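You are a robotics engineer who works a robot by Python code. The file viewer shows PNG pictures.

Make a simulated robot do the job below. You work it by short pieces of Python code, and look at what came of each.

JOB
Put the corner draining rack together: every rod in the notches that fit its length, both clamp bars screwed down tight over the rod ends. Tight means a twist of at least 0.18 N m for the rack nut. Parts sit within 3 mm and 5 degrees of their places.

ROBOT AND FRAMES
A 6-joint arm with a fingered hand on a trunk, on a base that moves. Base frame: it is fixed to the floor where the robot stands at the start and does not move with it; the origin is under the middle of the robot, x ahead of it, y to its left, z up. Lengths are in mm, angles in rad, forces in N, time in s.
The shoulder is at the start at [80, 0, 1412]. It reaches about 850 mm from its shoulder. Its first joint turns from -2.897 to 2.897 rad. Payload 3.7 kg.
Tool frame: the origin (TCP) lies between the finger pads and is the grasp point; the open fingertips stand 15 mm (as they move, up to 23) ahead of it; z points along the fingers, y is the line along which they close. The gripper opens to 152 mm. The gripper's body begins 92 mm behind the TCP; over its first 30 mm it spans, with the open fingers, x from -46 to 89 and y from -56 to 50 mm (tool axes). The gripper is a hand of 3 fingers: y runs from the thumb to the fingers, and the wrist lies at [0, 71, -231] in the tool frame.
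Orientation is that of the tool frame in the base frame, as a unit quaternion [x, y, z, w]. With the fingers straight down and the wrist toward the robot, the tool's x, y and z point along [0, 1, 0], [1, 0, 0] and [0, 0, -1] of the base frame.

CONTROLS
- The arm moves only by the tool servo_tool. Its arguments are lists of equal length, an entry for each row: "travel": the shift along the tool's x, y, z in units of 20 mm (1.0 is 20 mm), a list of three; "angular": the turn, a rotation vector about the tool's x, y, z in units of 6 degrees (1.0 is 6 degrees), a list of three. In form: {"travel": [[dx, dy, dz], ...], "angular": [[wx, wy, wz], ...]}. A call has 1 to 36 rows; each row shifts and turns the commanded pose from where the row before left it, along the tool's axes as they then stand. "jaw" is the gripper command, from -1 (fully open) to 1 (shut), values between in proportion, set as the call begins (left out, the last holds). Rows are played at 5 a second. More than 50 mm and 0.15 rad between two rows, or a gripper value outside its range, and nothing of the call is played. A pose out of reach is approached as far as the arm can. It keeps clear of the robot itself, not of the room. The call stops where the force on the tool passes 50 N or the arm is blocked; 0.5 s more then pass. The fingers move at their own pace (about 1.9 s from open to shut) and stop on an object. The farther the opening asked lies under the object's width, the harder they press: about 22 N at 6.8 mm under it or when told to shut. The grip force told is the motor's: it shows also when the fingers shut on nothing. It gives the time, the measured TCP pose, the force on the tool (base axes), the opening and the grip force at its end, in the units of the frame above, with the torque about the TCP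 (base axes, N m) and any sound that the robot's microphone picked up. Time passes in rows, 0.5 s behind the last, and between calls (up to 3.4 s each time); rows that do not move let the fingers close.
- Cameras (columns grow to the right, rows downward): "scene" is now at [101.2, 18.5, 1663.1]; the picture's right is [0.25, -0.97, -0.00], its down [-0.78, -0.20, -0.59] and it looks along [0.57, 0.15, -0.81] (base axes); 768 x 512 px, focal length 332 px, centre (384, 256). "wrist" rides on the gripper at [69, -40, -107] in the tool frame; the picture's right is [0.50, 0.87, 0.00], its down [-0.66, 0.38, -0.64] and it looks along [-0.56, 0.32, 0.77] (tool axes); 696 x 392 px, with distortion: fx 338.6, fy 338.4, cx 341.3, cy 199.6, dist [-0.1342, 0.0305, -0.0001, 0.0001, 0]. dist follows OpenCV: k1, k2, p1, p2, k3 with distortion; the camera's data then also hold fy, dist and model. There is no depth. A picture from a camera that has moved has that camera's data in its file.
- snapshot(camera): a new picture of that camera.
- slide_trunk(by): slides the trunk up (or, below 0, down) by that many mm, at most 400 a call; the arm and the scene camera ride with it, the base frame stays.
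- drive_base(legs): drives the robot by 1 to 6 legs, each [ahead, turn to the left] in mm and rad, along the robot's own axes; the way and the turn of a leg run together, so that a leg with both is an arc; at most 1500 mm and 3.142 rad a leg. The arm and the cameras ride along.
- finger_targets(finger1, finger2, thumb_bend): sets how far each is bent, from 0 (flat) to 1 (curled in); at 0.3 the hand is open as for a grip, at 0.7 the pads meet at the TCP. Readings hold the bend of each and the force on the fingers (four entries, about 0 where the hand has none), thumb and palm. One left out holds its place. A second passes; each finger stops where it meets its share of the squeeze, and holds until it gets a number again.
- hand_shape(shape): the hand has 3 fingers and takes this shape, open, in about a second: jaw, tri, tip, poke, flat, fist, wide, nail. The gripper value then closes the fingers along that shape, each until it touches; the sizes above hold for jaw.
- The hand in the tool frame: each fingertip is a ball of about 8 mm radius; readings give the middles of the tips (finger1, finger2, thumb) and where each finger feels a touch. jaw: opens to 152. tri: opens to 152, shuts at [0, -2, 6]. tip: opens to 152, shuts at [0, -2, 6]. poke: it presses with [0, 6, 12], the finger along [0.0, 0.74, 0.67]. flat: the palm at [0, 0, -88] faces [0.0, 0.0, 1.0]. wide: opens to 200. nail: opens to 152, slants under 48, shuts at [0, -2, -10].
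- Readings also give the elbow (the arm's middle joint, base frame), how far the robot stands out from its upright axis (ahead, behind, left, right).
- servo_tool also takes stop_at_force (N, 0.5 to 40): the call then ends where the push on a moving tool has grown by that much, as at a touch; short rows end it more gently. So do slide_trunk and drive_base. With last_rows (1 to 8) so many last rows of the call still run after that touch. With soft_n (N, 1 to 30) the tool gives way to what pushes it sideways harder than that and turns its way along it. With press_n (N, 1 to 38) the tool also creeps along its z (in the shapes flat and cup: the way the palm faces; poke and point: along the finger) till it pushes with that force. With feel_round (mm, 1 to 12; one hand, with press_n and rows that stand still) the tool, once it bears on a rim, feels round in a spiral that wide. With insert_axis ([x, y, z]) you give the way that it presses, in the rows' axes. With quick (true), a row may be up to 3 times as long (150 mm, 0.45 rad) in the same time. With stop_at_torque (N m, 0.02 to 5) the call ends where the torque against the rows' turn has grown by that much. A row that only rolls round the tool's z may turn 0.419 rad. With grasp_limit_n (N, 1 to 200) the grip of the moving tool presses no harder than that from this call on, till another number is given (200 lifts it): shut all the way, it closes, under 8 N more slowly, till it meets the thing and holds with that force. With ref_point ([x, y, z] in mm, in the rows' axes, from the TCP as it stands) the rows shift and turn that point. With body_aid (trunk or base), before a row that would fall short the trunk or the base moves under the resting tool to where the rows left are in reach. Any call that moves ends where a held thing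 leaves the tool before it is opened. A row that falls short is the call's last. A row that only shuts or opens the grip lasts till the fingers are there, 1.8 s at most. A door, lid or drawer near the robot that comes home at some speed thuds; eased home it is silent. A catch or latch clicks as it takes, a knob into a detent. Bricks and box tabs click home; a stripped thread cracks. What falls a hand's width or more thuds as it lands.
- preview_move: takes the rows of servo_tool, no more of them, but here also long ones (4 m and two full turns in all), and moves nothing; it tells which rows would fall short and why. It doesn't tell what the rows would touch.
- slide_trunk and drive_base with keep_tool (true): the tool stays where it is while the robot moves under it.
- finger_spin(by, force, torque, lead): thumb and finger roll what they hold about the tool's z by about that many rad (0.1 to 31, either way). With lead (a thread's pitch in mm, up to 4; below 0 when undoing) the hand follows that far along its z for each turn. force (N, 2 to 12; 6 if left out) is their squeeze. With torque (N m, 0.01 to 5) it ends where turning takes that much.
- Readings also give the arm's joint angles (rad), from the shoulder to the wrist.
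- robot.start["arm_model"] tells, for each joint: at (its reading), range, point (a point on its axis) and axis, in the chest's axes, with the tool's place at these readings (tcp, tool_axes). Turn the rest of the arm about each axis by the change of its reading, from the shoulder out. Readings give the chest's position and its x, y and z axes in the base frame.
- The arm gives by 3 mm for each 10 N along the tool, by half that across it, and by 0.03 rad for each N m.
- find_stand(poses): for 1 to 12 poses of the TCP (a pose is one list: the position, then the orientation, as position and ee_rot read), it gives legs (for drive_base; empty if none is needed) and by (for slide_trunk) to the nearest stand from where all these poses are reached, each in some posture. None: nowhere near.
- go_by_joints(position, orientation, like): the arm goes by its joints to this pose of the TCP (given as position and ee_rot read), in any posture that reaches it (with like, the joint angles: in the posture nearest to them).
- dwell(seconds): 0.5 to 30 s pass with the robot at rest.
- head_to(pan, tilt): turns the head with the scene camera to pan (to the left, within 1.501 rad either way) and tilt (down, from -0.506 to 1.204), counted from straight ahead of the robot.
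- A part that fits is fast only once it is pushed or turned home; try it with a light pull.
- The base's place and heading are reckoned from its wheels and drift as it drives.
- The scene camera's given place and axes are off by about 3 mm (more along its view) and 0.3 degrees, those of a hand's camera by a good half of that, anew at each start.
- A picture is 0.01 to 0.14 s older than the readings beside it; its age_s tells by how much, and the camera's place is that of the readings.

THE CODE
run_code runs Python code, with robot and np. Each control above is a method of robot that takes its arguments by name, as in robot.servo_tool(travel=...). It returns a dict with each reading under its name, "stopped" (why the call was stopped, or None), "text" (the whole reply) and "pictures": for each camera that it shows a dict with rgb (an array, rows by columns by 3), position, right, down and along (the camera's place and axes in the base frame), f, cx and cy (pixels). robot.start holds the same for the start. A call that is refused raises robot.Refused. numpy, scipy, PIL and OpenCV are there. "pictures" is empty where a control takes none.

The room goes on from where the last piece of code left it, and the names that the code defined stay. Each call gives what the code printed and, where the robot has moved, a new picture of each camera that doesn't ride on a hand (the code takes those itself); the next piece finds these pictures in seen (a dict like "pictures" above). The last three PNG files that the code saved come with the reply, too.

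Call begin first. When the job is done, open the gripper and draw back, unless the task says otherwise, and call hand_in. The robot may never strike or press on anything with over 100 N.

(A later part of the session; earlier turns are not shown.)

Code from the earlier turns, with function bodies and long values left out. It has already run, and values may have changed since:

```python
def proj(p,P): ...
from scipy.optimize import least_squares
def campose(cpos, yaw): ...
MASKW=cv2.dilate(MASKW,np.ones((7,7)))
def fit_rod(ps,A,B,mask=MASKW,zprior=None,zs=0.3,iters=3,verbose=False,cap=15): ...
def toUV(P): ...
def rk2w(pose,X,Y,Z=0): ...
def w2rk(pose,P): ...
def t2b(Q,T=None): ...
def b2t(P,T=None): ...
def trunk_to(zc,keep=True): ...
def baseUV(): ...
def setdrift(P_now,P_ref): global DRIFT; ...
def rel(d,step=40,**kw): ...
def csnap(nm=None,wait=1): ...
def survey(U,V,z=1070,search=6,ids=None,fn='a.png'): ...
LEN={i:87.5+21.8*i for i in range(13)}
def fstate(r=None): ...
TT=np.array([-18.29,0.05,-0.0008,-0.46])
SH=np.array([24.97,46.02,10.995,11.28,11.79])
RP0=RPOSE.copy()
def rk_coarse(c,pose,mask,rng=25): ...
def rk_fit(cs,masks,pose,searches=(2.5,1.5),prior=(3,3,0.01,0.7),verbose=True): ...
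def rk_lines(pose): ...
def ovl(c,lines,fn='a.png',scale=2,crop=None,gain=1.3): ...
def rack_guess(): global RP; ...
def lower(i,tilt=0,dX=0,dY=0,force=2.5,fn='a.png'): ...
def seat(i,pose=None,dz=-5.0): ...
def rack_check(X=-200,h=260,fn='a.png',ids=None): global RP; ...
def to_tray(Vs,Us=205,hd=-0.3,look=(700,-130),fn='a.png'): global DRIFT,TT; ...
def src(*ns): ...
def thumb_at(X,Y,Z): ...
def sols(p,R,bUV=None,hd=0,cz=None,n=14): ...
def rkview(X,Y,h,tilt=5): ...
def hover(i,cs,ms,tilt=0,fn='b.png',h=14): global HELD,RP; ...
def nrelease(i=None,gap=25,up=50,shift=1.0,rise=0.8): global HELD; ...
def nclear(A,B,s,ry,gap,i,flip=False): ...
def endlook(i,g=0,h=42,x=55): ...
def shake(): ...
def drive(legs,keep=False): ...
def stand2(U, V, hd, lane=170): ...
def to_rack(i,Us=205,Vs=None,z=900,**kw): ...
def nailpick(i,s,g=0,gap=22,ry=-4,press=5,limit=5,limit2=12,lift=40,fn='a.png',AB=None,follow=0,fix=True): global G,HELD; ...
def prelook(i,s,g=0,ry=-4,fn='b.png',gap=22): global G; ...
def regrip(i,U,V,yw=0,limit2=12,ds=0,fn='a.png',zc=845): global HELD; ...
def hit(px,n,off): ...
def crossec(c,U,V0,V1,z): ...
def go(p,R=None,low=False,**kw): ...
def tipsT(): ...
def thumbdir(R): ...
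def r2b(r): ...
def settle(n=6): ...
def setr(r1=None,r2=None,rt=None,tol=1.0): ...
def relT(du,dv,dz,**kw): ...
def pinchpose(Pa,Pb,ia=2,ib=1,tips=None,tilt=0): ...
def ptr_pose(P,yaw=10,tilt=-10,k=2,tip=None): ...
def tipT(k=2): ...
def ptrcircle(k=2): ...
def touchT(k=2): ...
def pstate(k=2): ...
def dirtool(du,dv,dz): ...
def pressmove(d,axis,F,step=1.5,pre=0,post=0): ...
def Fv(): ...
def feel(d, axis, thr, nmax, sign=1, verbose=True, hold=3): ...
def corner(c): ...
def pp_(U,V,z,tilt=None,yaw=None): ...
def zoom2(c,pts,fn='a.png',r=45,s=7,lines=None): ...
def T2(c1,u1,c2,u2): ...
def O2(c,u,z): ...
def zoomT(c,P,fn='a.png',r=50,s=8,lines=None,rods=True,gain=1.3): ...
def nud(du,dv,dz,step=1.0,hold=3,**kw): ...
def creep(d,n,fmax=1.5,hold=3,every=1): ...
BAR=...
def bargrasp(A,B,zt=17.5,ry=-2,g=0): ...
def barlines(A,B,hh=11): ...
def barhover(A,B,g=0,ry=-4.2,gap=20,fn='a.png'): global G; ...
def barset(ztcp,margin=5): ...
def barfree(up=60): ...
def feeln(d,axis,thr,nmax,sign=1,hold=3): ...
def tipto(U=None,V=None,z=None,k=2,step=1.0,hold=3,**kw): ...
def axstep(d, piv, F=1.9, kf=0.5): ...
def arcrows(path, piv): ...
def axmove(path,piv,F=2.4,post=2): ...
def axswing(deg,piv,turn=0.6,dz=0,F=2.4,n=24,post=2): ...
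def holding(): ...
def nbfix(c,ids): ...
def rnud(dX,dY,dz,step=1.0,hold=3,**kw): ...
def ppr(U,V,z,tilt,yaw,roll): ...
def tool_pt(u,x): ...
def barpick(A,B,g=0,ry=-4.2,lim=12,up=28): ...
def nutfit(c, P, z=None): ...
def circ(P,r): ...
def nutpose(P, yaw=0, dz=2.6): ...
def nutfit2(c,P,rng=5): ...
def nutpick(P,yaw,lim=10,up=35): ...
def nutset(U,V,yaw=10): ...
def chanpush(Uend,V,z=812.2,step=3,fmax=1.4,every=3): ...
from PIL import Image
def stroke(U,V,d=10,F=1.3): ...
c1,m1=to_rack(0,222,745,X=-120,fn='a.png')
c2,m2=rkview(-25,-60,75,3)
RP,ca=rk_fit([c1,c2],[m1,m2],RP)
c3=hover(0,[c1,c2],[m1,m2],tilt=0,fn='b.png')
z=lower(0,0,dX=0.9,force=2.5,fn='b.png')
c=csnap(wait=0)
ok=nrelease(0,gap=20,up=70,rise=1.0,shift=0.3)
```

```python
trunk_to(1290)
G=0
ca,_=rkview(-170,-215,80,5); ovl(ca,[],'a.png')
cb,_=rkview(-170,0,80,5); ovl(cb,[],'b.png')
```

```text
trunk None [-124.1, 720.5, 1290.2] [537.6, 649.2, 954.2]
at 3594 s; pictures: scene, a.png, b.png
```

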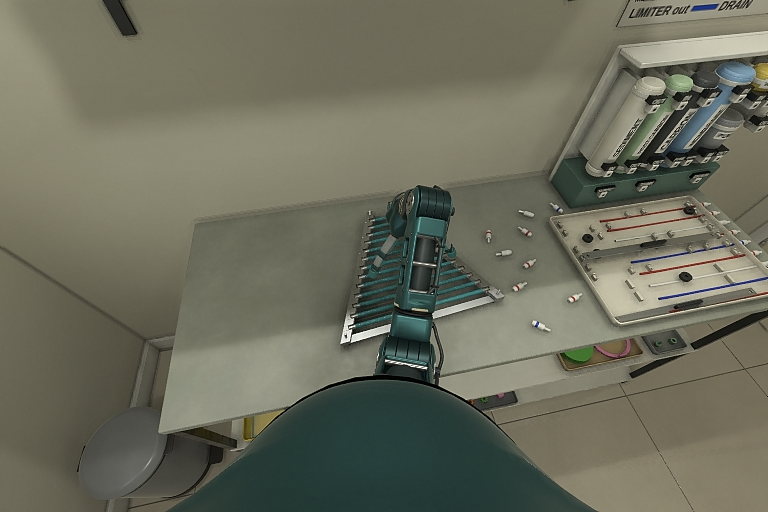

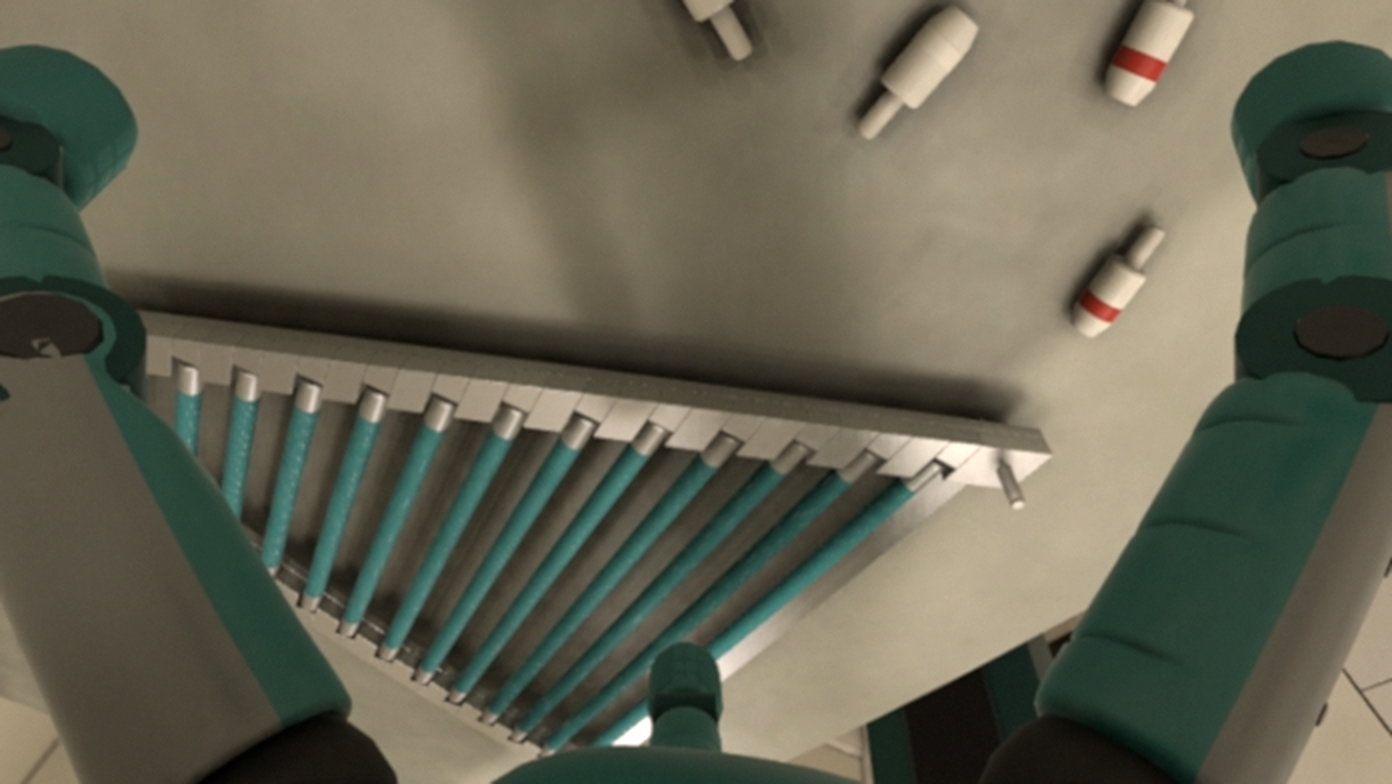

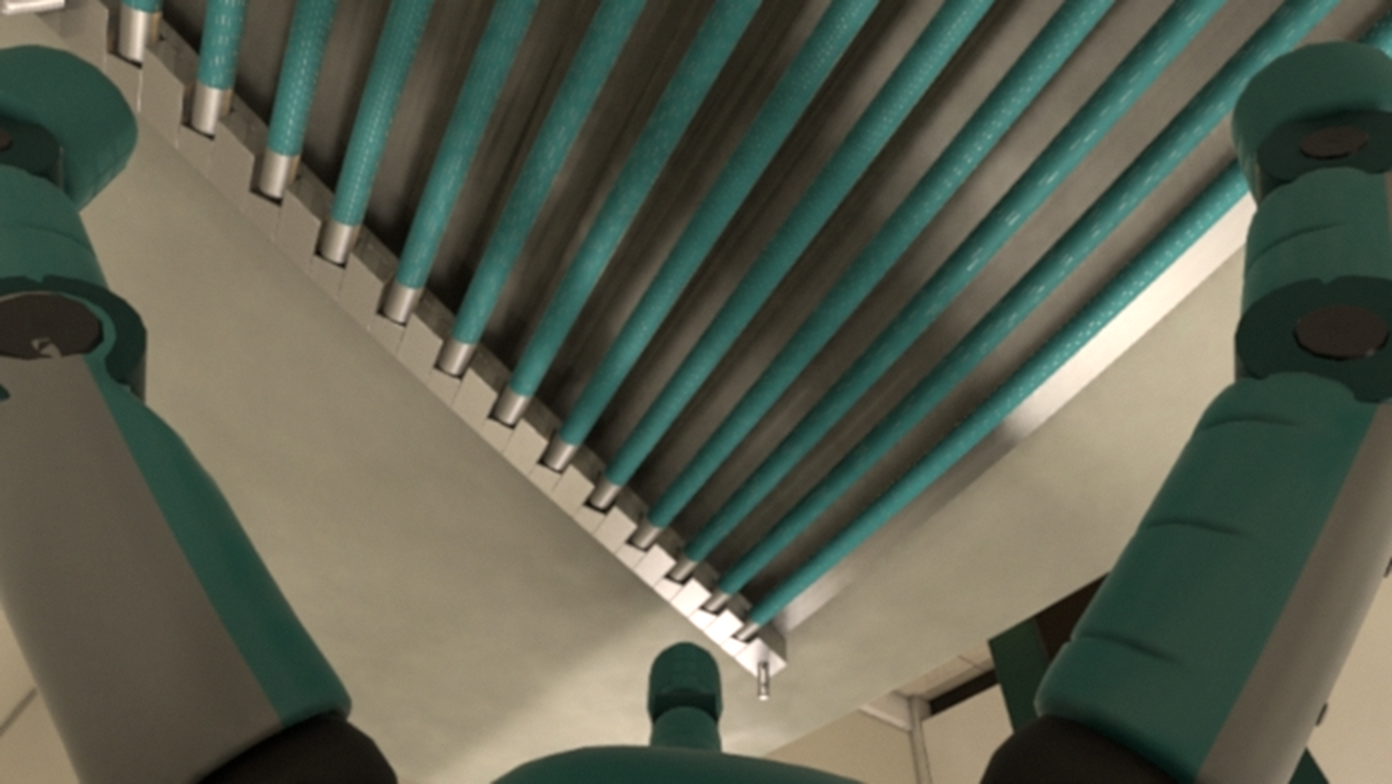

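```python
cc,_=rkview(-210,-190,40,5)
def crop(c,box,s,fn):
    im=Image.fromarray(np.clip(c['rgb']*1.15,0,255).astype(np.uint8)).crop(box); im.resize((im.width*s,im.height*s),Image.LANCZOS).save(fn)
ovl(cc,[],'a.png'); crop(cc,(150,120,600,330),3,'b.png')
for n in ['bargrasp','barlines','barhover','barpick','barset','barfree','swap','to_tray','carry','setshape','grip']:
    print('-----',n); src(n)
```

```text
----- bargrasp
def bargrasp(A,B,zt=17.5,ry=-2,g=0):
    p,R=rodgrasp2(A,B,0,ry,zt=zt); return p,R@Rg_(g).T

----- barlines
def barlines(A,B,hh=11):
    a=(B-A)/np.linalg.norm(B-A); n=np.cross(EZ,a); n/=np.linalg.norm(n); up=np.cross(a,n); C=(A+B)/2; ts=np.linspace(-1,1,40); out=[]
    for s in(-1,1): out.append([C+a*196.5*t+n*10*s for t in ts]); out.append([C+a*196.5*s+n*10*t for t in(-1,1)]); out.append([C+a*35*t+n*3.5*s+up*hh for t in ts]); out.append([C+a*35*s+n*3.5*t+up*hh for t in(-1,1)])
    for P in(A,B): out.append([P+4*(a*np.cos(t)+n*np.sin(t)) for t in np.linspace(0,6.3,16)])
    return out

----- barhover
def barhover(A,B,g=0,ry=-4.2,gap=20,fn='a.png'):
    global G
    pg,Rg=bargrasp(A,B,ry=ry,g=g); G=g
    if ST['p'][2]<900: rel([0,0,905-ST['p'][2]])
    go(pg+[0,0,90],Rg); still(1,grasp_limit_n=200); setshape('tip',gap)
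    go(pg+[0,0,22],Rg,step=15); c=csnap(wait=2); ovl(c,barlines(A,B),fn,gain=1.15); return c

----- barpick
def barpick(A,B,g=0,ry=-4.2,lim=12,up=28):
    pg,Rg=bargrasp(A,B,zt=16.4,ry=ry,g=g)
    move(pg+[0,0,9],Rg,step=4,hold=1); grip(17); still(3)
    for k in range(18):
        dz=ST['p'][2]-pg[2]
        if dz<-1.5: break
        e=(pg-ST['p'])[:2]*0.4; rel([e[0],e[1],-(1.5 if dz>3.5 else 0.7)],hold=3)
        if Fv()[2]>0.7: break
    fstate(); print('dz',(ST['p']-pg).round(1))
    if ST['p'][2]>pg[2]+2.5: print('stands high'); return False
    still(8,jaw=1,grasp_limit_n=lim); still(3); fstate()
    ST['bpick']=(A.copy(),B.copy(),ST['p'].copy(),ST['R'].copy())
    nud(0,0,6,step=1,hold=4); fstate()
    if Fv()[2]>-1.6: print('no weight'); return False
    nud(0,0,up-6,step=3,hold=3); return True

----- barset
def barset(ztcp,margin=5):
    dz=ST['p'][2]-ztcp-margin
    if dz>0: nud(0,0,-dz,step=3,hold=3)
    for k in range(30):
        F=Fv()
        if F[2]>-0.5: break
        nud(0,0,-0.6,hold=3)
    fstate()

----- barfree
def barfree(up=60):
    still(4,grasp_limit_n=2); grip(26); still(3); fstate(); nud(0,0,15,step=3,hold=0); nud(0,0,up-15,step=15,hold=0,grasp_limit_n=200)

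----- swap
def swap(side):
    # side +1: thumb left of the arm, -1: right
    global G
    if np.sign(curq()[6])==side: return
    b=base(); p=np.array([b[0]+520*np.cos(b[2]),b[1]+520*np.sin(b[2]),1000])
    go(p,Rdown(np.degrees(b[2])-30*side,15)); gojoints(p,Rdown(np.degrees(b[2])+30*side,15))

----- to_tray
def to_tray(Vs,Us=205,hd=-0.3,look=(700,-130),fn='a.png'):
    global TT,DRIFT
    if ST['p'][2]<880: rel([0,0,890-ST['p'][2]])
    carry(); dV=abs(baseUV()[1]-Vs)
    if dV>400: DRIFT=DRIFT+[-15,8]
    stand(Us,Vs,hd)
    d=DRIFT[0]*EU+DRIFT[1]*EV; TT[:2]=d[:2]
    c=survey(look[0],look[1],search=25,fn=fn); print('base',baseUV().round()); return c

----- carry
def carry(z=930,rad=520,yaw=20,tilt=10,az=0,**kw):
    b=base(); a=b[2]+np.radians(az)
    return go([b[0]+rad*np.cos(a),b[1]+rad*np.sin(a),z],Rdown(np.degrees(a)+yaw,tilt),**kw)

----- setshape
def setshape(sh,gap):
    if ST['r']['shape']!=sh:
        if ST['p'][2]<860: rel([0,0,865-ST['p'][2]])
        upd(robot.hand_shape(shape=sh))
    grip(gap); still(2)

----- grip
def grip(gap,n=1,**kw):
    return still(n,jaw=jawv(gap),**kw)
at 3596 s; pictures: scene, a.png, b.png
```

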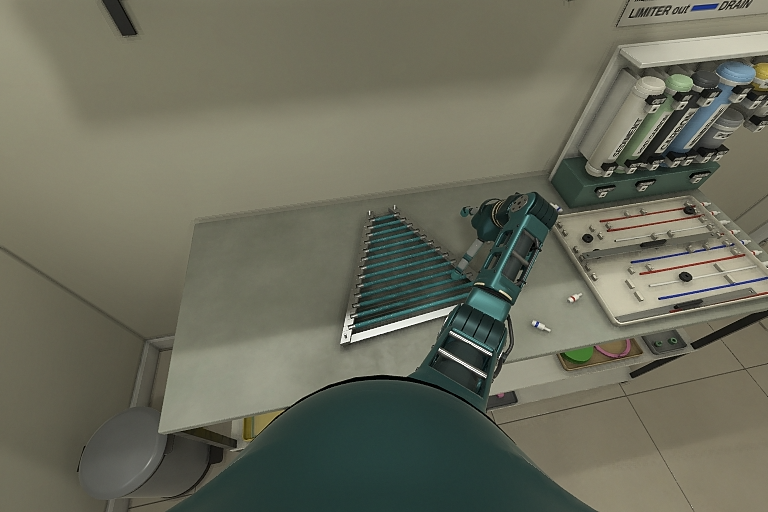

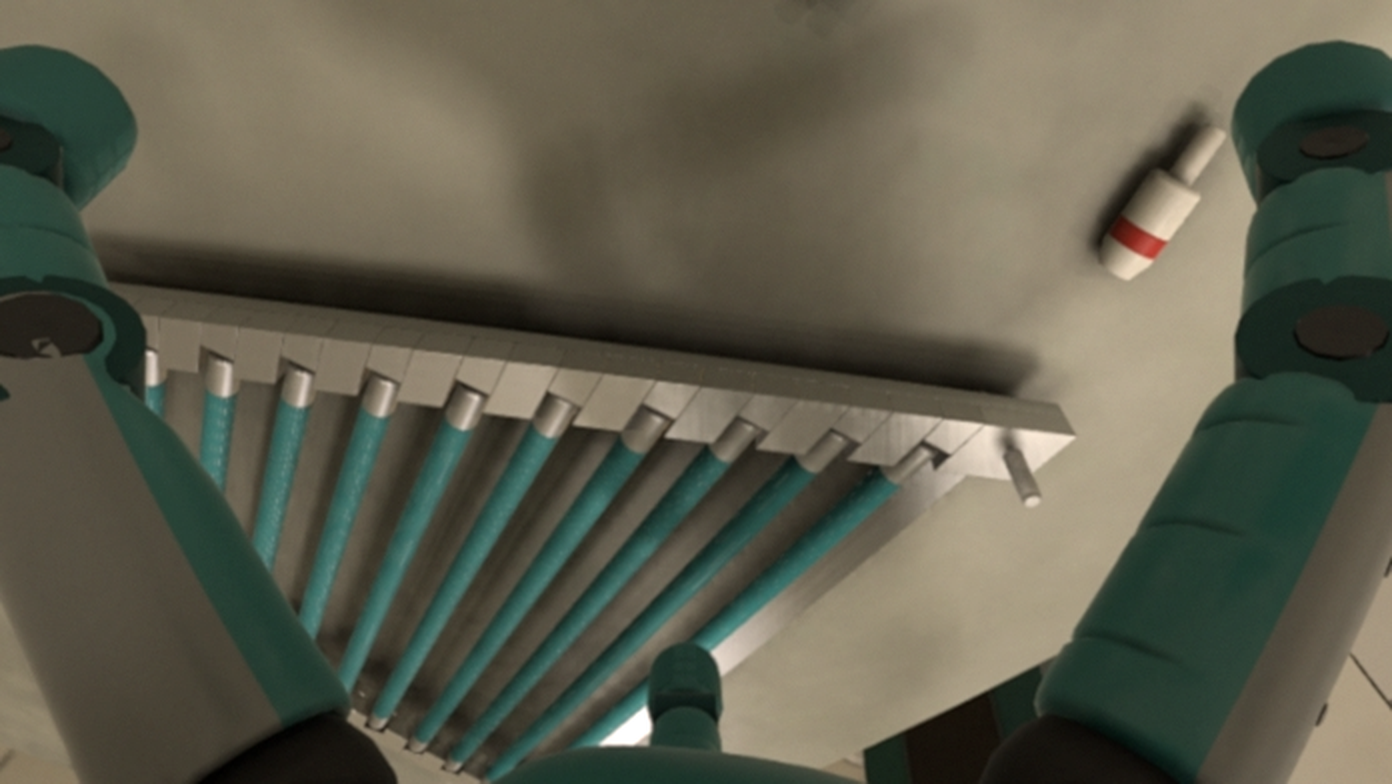

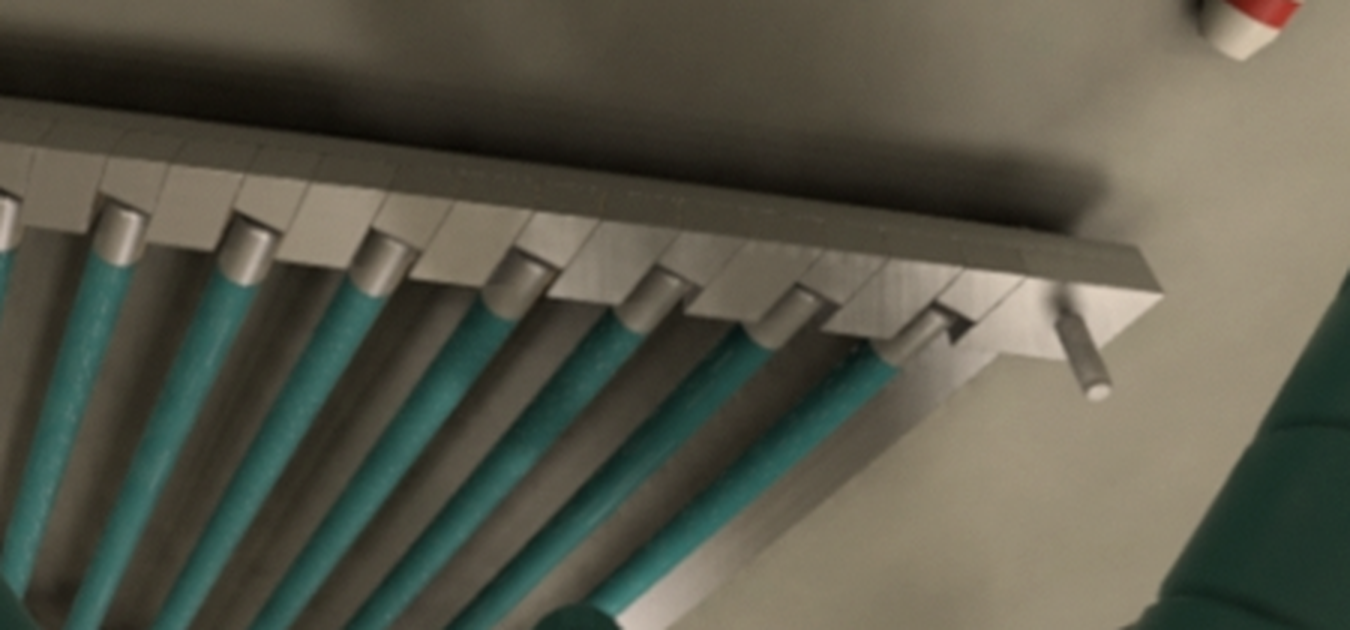

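```python
STUD={'RF':np.array([20.8,-38,18.]),'LF':np.array([20.8,38,18.]),'RN':np.array([-320.4,-188,18.]),'LN':np.array([-320.4,188,18.])}
print('RN',w2rk(RP,T2(ca,(1018,503),cc,(1032,500))).round(1), w2rk(RP,O2(cc,(1032,500),RP[3]+18)).round(1), w2rk(RP,O2(cc,(1010,441),RP[3])).round(1))
print('LN',w2rk(RP,O2(cb,(763,696),RP[3]+18)).round(1))
print('far',w2rk(RP,O2(c,(648,189),RP[3]+18)).round(1),w2rk(RP,O2(c,(458,522),RP[3]+18)).round(1),w2rk(RP,T2(c,(648,189),c3,(646,148))).round(1),w2rk(RP,T2(c,(458,522),c3,(465,466))).round(1))
rel([0,0,60])
def railAB(side,dz=4):
    return rk2w(RP,*STUD[side+'N'][:2],dz),rk2w(RP,*STUD[side+'F'][:2],dz)
for side,b in (('R',(205,160)),('R',(205,200)),('L',(210,330)),('L',(210,400))):
    A,B=railAB(side); p,R=bargrasp(A,B,zt=16.4,ry=-5.5)
    print(side,b,toUV(p).round(),[(cz,[[s[1] for s in sols(p+[0,0,h],R,bUV=b,hd=0,cz=cz)] for h in (0,80)]) for cz in (1230,1290,1350)])
A,B=[t2b(P) for P in BAR[1]]; p,R=bargrasp(A,B)
for b in ((205,160),(205,200)): print(b,[(cz,[[s[1] for s in sols(p+[0,0,h],R,bUV=b,hd=0,cz=cz)] for h in (0,80)]) for cz in (1230,1290,1350)])
```

```text
RN [-332.1 -183.1    7.7] [-321.1 -188.7   18. ] [-315.9 -192.4    0. ]
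LN [-319.3  187.1   18. ]
far [ 20.5 -38.   18. ] [20.8 38.7 18. ] [ 20.4 -38.   18.1] [21.5 33.5 22.1]
R (205, 160) [562. 453. 848.] [(1230, [[], []]), (1290, [[], []]), (1350, [[], []])]
R (205, 200) [562. 453. 848.] [(1230, [[], [0.19]]), (1290, [[], []]), (1350, [[], []])]
L (210, 330) [534. 677. 848.] [(1230, [[0.59], [0.5]]), (1290, [[0.65], [0.57]]), (1350, [[], [0.66]])]
L (210, 400) [534. 677. 848.] [(1230, [[0.54], [0.36]]), (1290, [[0.71], [0.49]]), (1350, [[0.72], [0.65]])]
(205, 160) [(1230, [[0.37], [0.24]]), (1290, [[0.44], [0.35]]), (1350, [[0.53], [0.42]])]
(205, 200) [(1230, [[0.45], [0.29]]), (1290, [[0.53], [0.43]]), (1350, [[0.63], [0.5]])]
at 3597 s; pictures: scene
```

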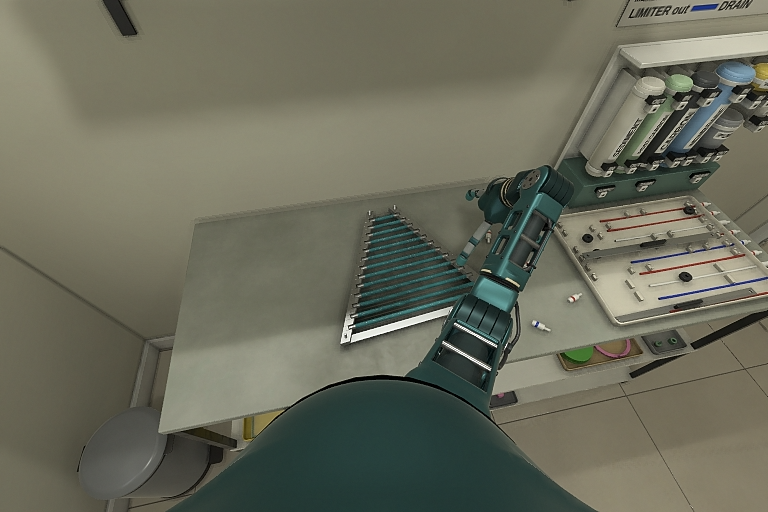

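```python
A,B=railAB('R'); p,R=bargrasp(A,B,zt=16.4,ry=-5.5); print(b2t(p))
for V in (220,260,300,360,420,480):
    print(V,[(cz,[max([s[1] for s in sols(p+[0,0,h],R,bUV=(215,V),hd=0,cz=cz,n=8)] or [None]) for h in (0,70)]) for cz in (1130,1190,1250,1310)])
print(sols(p,R,bUV=(215,300),hd=0,cz=1190))
print([j['range'] for j in robot.start['arm_model']['joints']] if 'joints' in robot.start['arm_model'] else robot.start['arm_model'])
```

```text
[815.07738085 454.71508287 847.7631979 ]
220 [(1130, [0.02, None]), (1190, [0.15, 0.01]), (1250, [0.29, 0.12]), (1310, [None, 0.31])]
260 [(1130, [None, None]), (1190, [0.05, None]), (1250, [0.21, 0.03]), (1310, [None, 0.18])]
300 [(1130, [None, None]), (1190, [None, None]), (1250, [0.12, None]), (1310, [None, 0.09])]
360 [(1130, [None, None]), (1190, [None, None]), (1250, [0.02, None]), (1310, [0.25, None])]
420 [(1130, [None, None]), (1190, [None, None]), (1250, [None, None]), (1310, [0.18, None])]
480 [(1130, [None, None]), (1190, [None, None]), (1250, [None, None]), (1310, [None, None])]
[]
{'at': [0.4653, 0.92869, 0.0, 0.45885, -0.32428, -2.0101, -0.50929], 'range': [[-2.86234, 2.86234], [-1.15192, 2.16421], [0.0, 0.0], [0.03491, 2.56563], [-2.86234, 2.86234], [-2.00713, 0.95993], [-3.00197, 3.00197]], 'point': [[79.9, 0.1, 98.3], [79.9, 0.1, 0.1], [153.2, -36.7, -61.3], [343.0, -131.9, -176.2], [410.9, -166.0, -226.0], [567.2, -244.5, -258.4], [522.3, -244.5, -312.0]], 'axis': [[0.0, -0.0001, -1.0], [-0.4487, -0.8937, 0.0001], [0.0, 0.0, 0.0], [-0.4487, -0.8937, 0.0001], [0.8787, -0.4412, -0.1821], [-0.3734, -0.8731, 0.3134], [-0.6427, -0.0001, -0.7661]], 'slides': [False, False, False, False, False, False, False], 'tcp': [496.6, -244.6, -489.0], 'tool_axes': [[-0.0001, 1.0, 0.0], [1.0, 0.0001, 0.0001], [0.0001, 0.0, -1.0]]}
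at 3597 s; pictures: none, as the robot has not moved
```

```python
c=to_tray(245,Us=212,hd=-0.1,look=(720,-60),fn='a.png')
A,B=[t2b(P) for P in BAR[1]]; ovl(c,barlines(A,B),'b.png')
```

```text
stand [210. 255.] -0.088
tray 16 / 21 [-2.618841e+02 -3.592600e+01  2.500000e-03 -5.477000e-01] res px 0.32
tray 12 / 12 [-2.616797e+02 -3.579540e+01  2.800000e-03 -6.289000e-01] res px 0.18
base [202. 255.]
at 3616 s; pictures: scene, a.png, b.png
```

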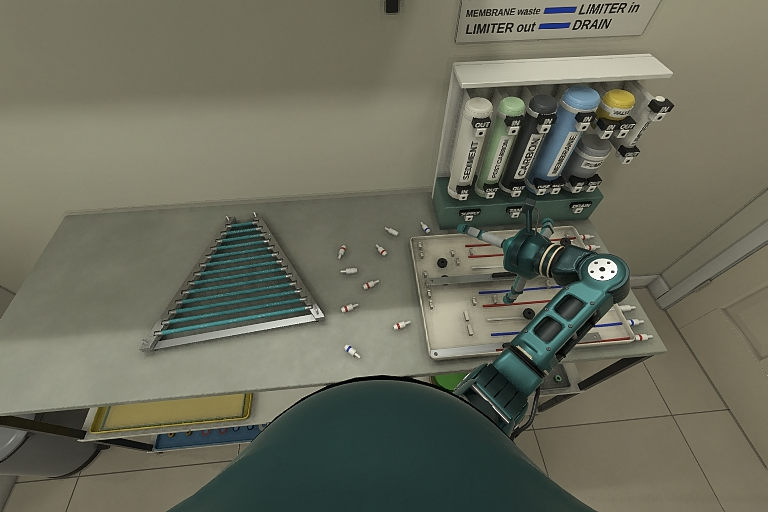

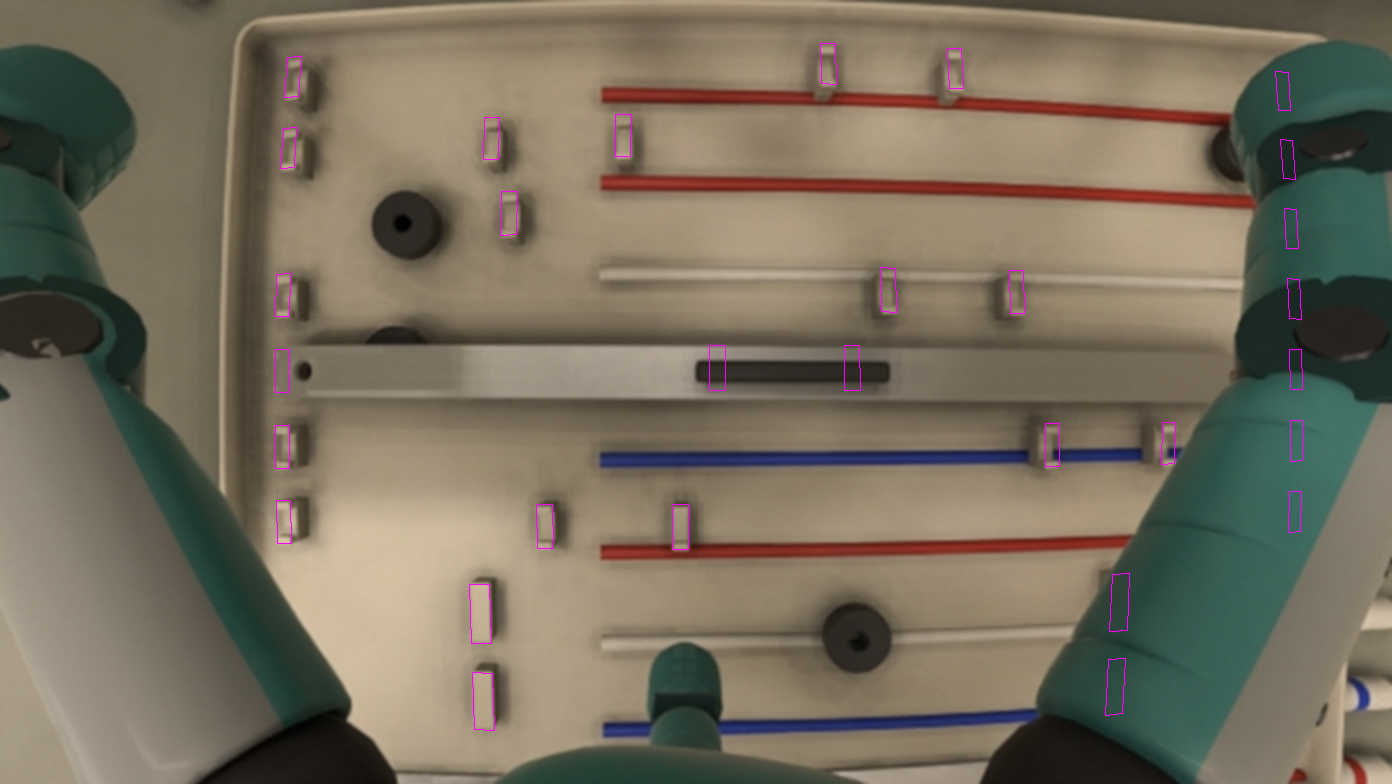

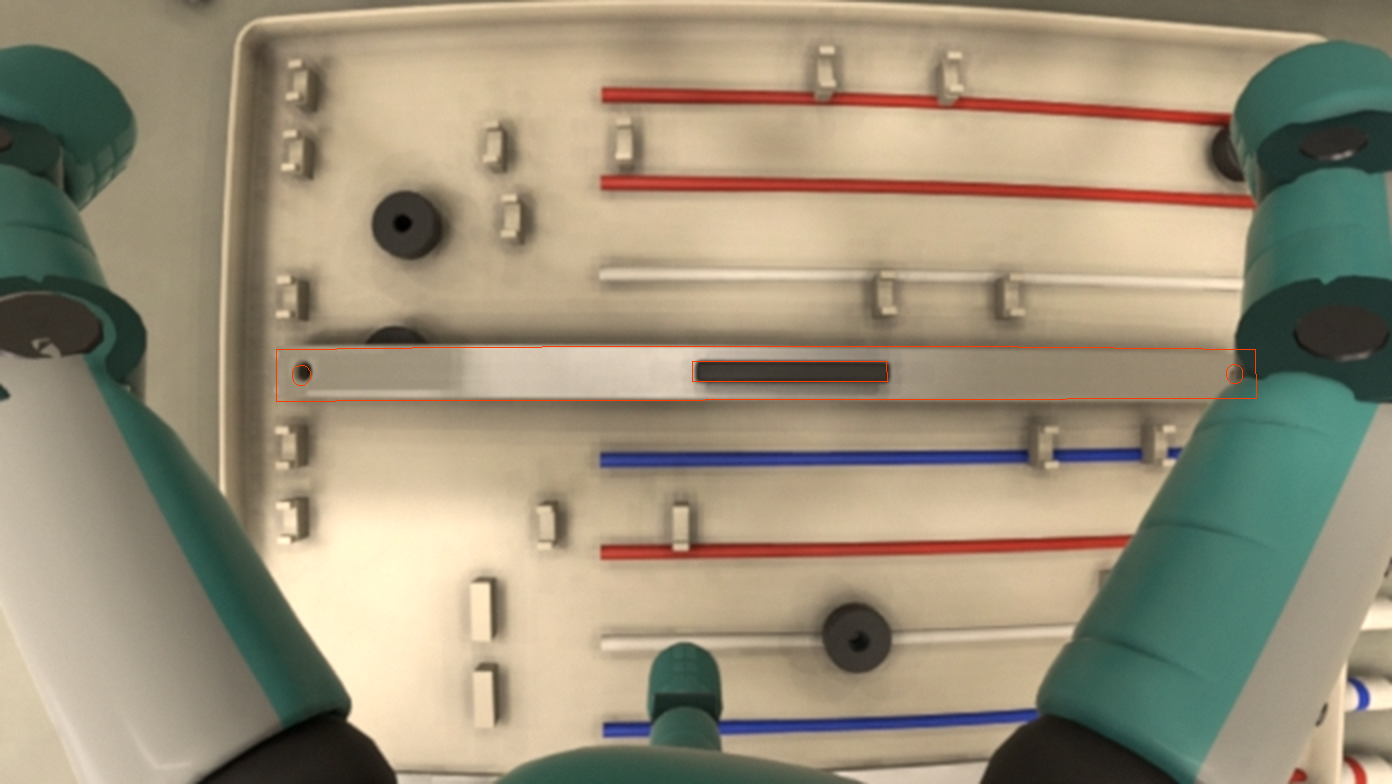

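```python
drive([[13,0]]); print(baseUV())
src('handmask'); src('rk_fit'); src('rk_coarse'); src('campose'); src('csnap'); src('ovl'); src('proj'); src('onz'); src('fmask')
rack_guess(); print(RP)
A,B=railAB('R'); p,R=bargrasp(A,B,zt=16.4,ry=-5.5)
print([(h,sols(p+[0,0,h],R)) for h in (0,30,60,90)])
```

```text
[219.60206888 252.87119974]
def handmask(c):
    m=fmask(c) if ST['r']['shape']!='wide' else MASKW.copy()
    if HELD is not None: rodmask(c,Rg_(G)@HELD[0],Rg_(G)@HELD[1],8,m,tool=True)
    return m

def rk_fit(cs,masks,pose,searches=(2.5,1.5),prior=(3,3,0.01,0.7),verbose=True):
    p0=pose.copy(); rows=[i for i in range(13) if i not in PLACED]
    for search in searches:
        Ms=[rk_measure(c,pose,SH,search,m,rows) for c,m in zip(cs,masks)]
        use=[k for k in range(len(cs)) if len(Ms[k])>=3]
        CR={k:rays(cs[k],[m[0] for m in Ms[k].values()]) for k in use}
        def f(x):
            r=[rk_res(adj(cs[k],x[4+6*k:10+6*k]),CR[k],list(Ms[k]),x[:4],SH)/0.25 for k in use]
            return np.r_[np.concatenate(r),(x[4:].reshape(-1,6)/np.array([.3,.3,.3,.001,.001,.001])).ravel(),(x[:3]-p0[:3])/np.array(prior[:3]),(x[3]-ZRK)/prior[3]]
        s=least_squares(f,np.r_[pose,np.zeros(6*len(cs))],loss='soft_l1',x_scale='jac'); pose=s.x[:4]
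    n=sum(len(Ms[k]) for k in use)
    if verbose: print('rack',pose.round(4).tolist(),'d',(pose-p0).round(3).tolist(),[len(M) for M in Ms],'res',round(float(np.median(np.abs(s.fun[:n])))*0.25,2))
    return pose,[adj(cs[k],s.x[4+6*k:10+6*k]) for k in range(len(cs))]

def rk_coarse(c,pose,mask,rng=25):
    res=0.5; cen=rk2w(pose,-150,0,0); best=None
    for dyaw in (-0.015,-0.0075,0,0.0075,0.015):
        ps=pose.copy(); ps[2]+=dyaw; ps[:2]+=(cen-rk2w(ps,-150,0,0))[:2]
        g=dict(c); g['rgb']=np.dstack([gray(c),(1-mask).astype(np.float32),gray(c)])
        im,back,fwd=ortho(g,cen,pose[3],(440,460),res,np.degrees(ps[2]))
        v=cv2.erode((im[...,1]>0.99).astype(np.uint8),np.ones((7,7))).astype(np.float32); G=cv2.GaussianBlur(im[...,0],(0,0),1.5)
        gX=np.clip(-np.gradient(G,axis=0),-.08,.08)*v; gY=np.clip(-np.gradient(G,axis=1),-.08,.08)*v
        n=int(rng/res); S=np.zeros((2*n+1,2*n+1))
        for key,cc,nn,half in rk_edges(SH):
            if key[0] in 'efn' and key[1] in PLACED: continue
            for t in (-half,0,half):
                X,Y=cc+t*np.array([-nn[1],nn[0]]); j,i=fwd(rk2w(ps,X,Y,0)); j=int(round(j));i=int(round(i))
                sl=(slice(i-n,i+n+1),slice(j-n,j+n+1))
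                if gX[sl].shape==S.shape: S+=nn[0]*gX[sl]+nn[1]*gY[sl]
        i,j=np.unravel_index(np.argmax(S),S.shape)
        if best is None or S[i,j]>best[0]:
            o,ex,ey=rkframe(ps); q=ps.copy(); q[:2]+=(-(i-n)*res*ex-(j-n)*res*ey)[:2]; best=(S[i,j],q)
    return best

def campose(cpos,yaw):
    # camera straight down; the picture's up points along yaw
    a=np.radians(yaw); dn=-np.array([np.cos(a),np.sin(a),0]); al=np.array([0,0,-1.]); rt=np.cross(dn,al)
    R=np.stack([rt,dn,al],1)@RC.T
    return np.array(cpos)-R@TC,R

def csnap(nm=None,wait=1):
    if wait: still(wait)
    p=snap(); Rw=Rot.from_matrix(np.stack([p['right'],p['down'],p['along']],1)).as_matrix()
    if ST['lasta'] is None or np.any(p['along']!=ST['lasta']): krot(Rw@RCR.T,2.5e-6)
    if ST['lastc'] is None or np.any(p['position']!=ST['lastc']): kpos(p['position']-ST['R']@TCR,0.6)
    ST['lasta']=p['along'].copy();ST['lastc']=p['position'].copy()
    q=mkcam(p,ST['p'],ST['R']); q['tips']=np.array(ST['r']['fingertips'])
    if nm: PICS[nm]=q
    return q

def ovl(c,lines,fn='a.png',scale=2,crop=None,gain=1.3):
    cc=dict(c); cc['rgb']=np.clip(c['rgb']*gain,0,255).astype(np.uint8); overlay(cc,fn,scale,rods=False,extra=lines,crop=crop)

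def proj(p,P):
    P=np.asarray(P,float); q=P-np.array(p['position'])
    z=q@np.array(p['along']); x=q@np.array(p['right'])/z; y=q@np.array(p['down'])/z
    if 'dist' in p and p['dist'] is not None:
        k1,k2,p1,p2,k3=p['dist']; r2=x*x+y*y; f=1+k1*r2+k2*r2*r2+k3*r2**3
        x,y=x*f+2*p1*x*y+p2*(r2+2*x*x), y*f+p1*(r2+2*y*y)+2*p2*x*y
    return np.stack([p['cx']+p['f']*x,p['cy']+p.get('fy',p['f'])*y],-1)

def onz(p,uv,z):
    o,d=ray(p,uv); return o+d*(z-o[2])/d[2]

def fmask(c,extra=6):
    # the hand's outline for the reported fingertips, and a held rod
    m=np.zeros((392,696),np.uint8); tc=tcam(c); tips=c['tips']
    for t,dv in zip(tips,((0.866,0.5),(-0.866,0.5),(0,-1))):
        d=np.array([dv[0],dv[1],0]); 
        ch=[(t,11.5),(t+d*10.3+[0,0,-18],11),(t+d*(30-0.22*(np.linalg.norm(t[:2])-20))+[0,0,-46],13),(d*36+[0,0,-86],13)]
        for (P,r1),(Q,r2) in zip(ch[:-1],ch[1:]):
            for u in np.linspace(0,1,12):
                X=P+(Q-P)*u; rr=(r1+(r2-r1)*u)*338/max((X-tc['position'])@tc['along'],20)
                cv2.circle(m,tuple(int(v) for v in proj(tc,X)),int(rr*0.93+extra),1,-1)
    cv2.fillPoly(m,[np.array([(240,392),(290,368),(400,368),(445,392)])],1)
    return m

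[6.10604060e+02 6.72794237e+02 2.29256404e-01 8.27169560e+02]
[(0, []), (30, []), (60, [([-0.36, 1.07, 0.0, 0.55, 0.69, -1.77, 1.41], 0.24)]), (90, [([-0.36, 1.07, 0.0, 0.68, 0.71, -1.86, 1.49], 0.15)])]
at 3617 s; pictures: scene
```

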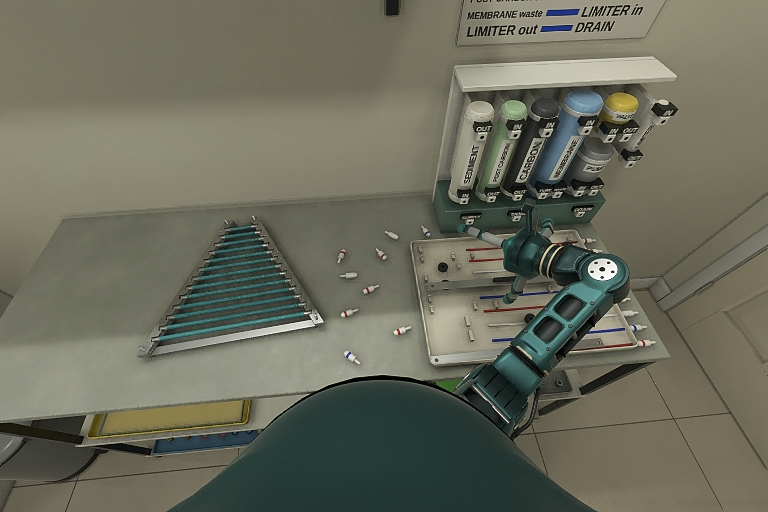

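```python
print([(cz,[max([s[1] for s in sols(p+[0,0,h],R,cz=cz,n=10)] or [None]) for h in (0,30,60)]) for cz in (1230,1245,1260,1275)])
p,R=campose(rk2w(RP,-190,-60,270),np.degrees(RP[2])-5); print(sols(p,R)); go(p,R); c=csnap(wait=2)
sc,RP=rk_coarse(c,RP,MASKW,25); RP,(ca,)=rk_fit([c],[MASKW],RP,(3,2,1.5)); print(sc)
def studlines(keys=None,z0=0):
    L=[]
    for k,S in STUD.items():
        if keys and k not in keys: continue
        L.append([rk2w(RP,S[0]+2.9*np.cos(t),S[1]+2.9*np.sin(t),18) for t in np.linspace(0,6.3,16)]); L.append([rk2w(RP,S[0],S[1],z) for z in (z0,18)])
    return L
ovl(ca,rk_lines(RP)+studlines(),'a.png',gain=1.1)
```

```text
[(1230, [0.23, 0.14, 0.07]), (1245, [0.29, 0.18, 0.1]), (1260, [0.2, 0.23, 0.14]), (1275, [None, 0.29, 0.18])]
[([-0.68, 0.34, 0.0, 1.92, 0.08, -1.07, 2.43], 0.57)]
rack [599.0161, 656.0382, 0.2285, 827.2058] d [-0.048, -0.2, -0.001, 0.036] [18] res 0.07
3.5811639585285793
at 3622 s; pictures: scene, a.png
```

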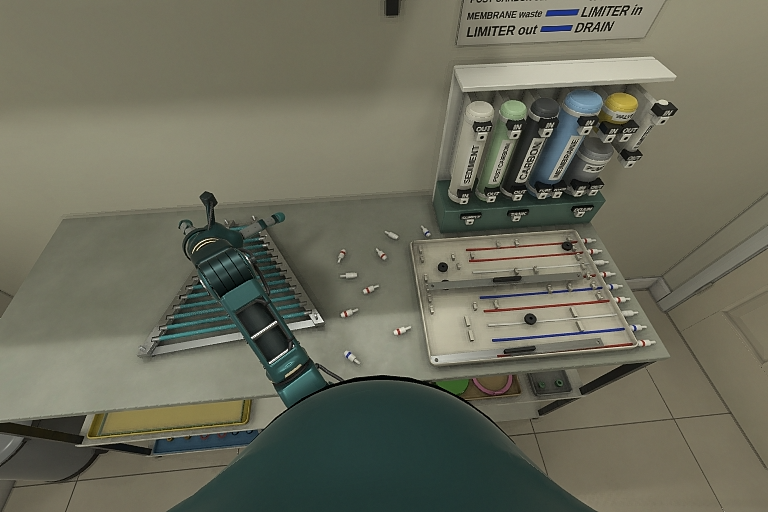

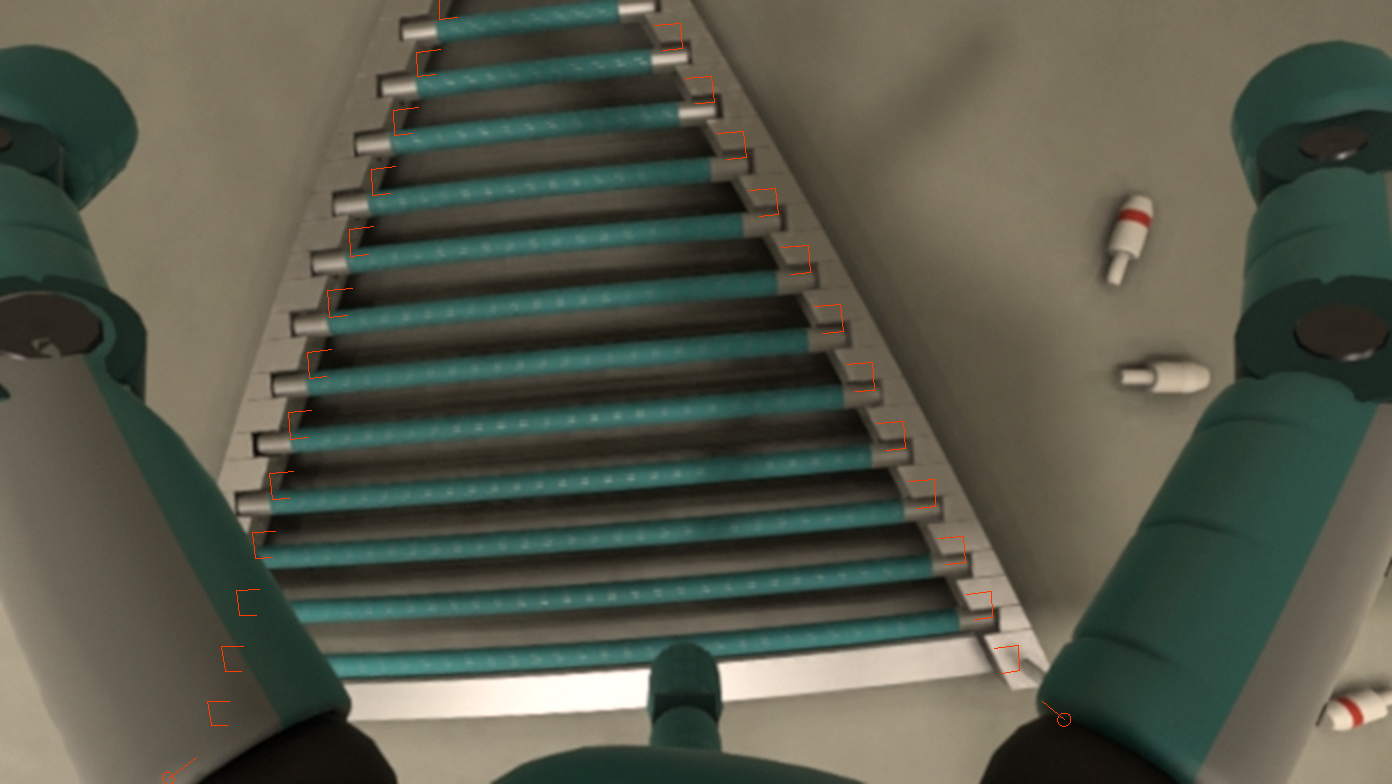

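```python
def rk_rods(c,pose,mask=None,ids=range(13),it=2,verbose=True):
    global RP
    mask=MASKW if mask is None else mask; RP=pose.copy()
    for k in range(it):
        M=[];b=[]
        for i in ids:
            A,B=seat(i,dz=-5)
            try: f=fit_rod([c],A,B,mask,zprior=RP[3]-5)
            except Exception: f=None
            if not f or f['n']<6: continue
            a_,b_=w2rk(RP,f['A']),w2rk(RP,f['B']); X=-i*SH[0]
            for P in (a_,b_): M.append([1,0,-P[1]*0.7]); b.append(((a_[0]+b_[0])/2-X)+(P[0]-(a_[0]+b_[0])/2)*0.7)
            for P,e in((a_,f['na']),(b_,f['nb'])):
                if e: M.append([0,1,X]); b.append(P[1]-np.sign(P[1])*LEN[i]/2)
        M=np.array(M,float);b=np.array(b); x=least_squares(lambda x:(M@x-b)/0.6,np.zeros(3),loss='soft_l1',x_scale=[1,1,0.005]).x
        P=rk2w(RP,x[0],x[1],0); RP=np.array([P[0],P[1],RP[2]+x[2],RP[3]])
        if verbose: print(len(b),x.round(4),'res',np.median(np.abs(M@x-b)).round(2))
    return RP
P1=O2(c,(960,622),822); P2=O2(c,(652,60),822); print(P1,P2)
RP[3]=827.2
q1=np.array([-12*SH[0],-(LEN[12]/2-15)]); q2=np.array([-2*SH[0],-(LEN[2]/2-15)])
yaw=np.arctan2(*(P2-P1)[[1,0]])-np.arctan2(*(q2-q1)[[1,0]]); print(yaw,np.linalg.norm(P2-P1),np.linalg.norm(q2-q1))
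RP[2]=0.2285; RP[:2]=0; RP[:2]=((P1+P2)/2-rk2w(RP,*((q1+q2)/2),0))[:2]
RP=rk_rods(c,RP); print(RP); RP,(ca,)=rk_fit([c],[MASKW],RP,(1.5,),prior=(0.3,0.3,0.002,0.7))
ovl(ca,rk_lines(RP)+studlines(),'a.png',gain=1.1)
```

```text
[359.13099903 441.65332103 822.        ] [578.00692501 606.34690308 822.        ]
0.23347760381425064 273.91722644155544 272.4538309512274
44 [2.4840e-01 2.0437e+00 1.0000e-04] res 0.42
44 [ 0.0004 -0.0017 -0.    ] res 0.43
[6.14799949e+02 6.67957702e+02 2.28625057e-01 8.27200000e+02]
rack [614.7986, 667.8311, 0.2283, 826.8707] d [-0.001, -0.127, -0.0, -0.329] [16] res 0.05
at 3622 s; pictures: a.png
```

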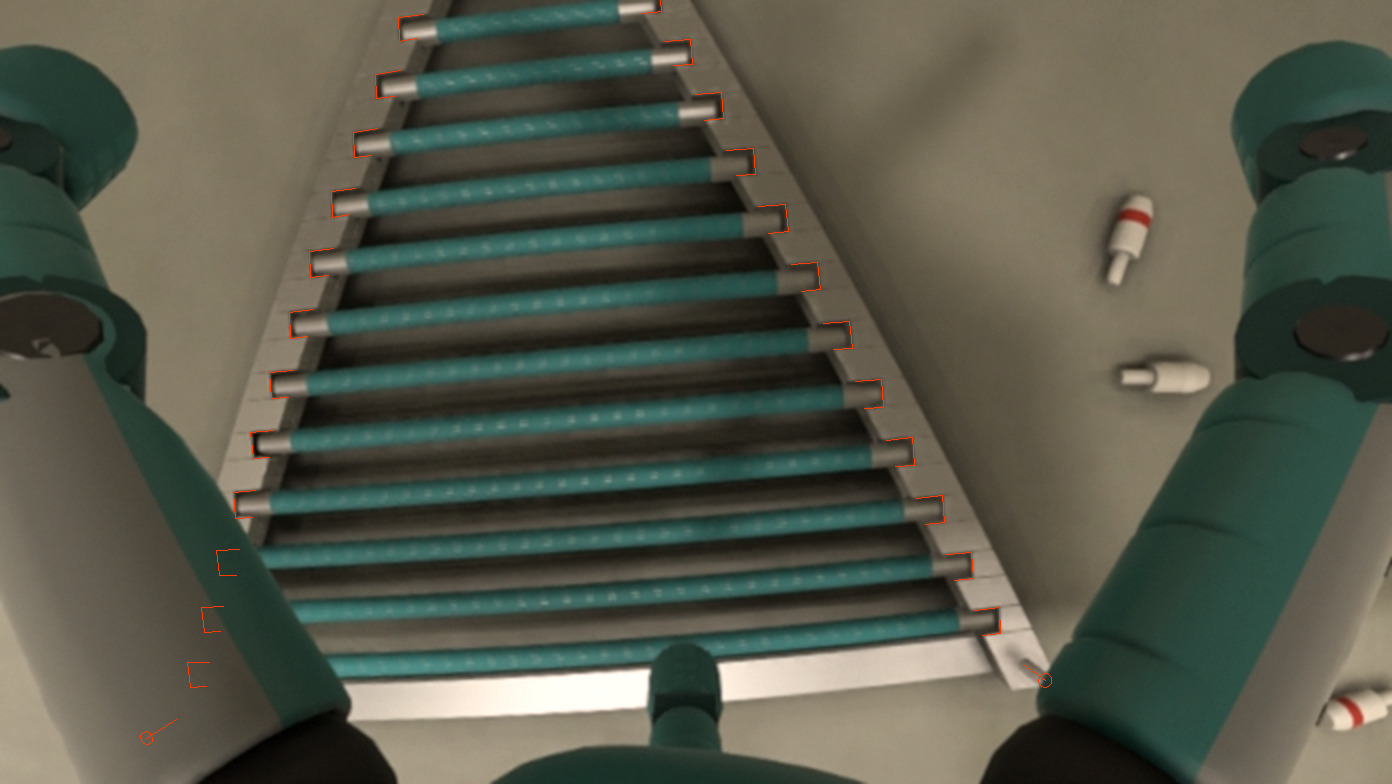

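```python
setdrift(np.r_[RP[:2],0],np.r_[RP0[:2],0]); RPs=RP.copy()
c=survey(720,-100,z=1070,search=6,fn=None)
hl=b2t(O2(c,proj(c,t2b([721.5,85,822.7]))*2+0.5,822.7+TT[3]))
A,B=[t2b(P) for P in BAR[1]]; ovl(c,barlines(A,B),'b.png',gain=1.1)
c=barhover(A,B,fn='a.png')
```

```text
tray 15 / 18 [-2.616099e+02 -3.606980e+01  2.100000e-03 -2.957000e-01] res px 0.18
at 3635 s; pictures: scene, b.png, a.png
```

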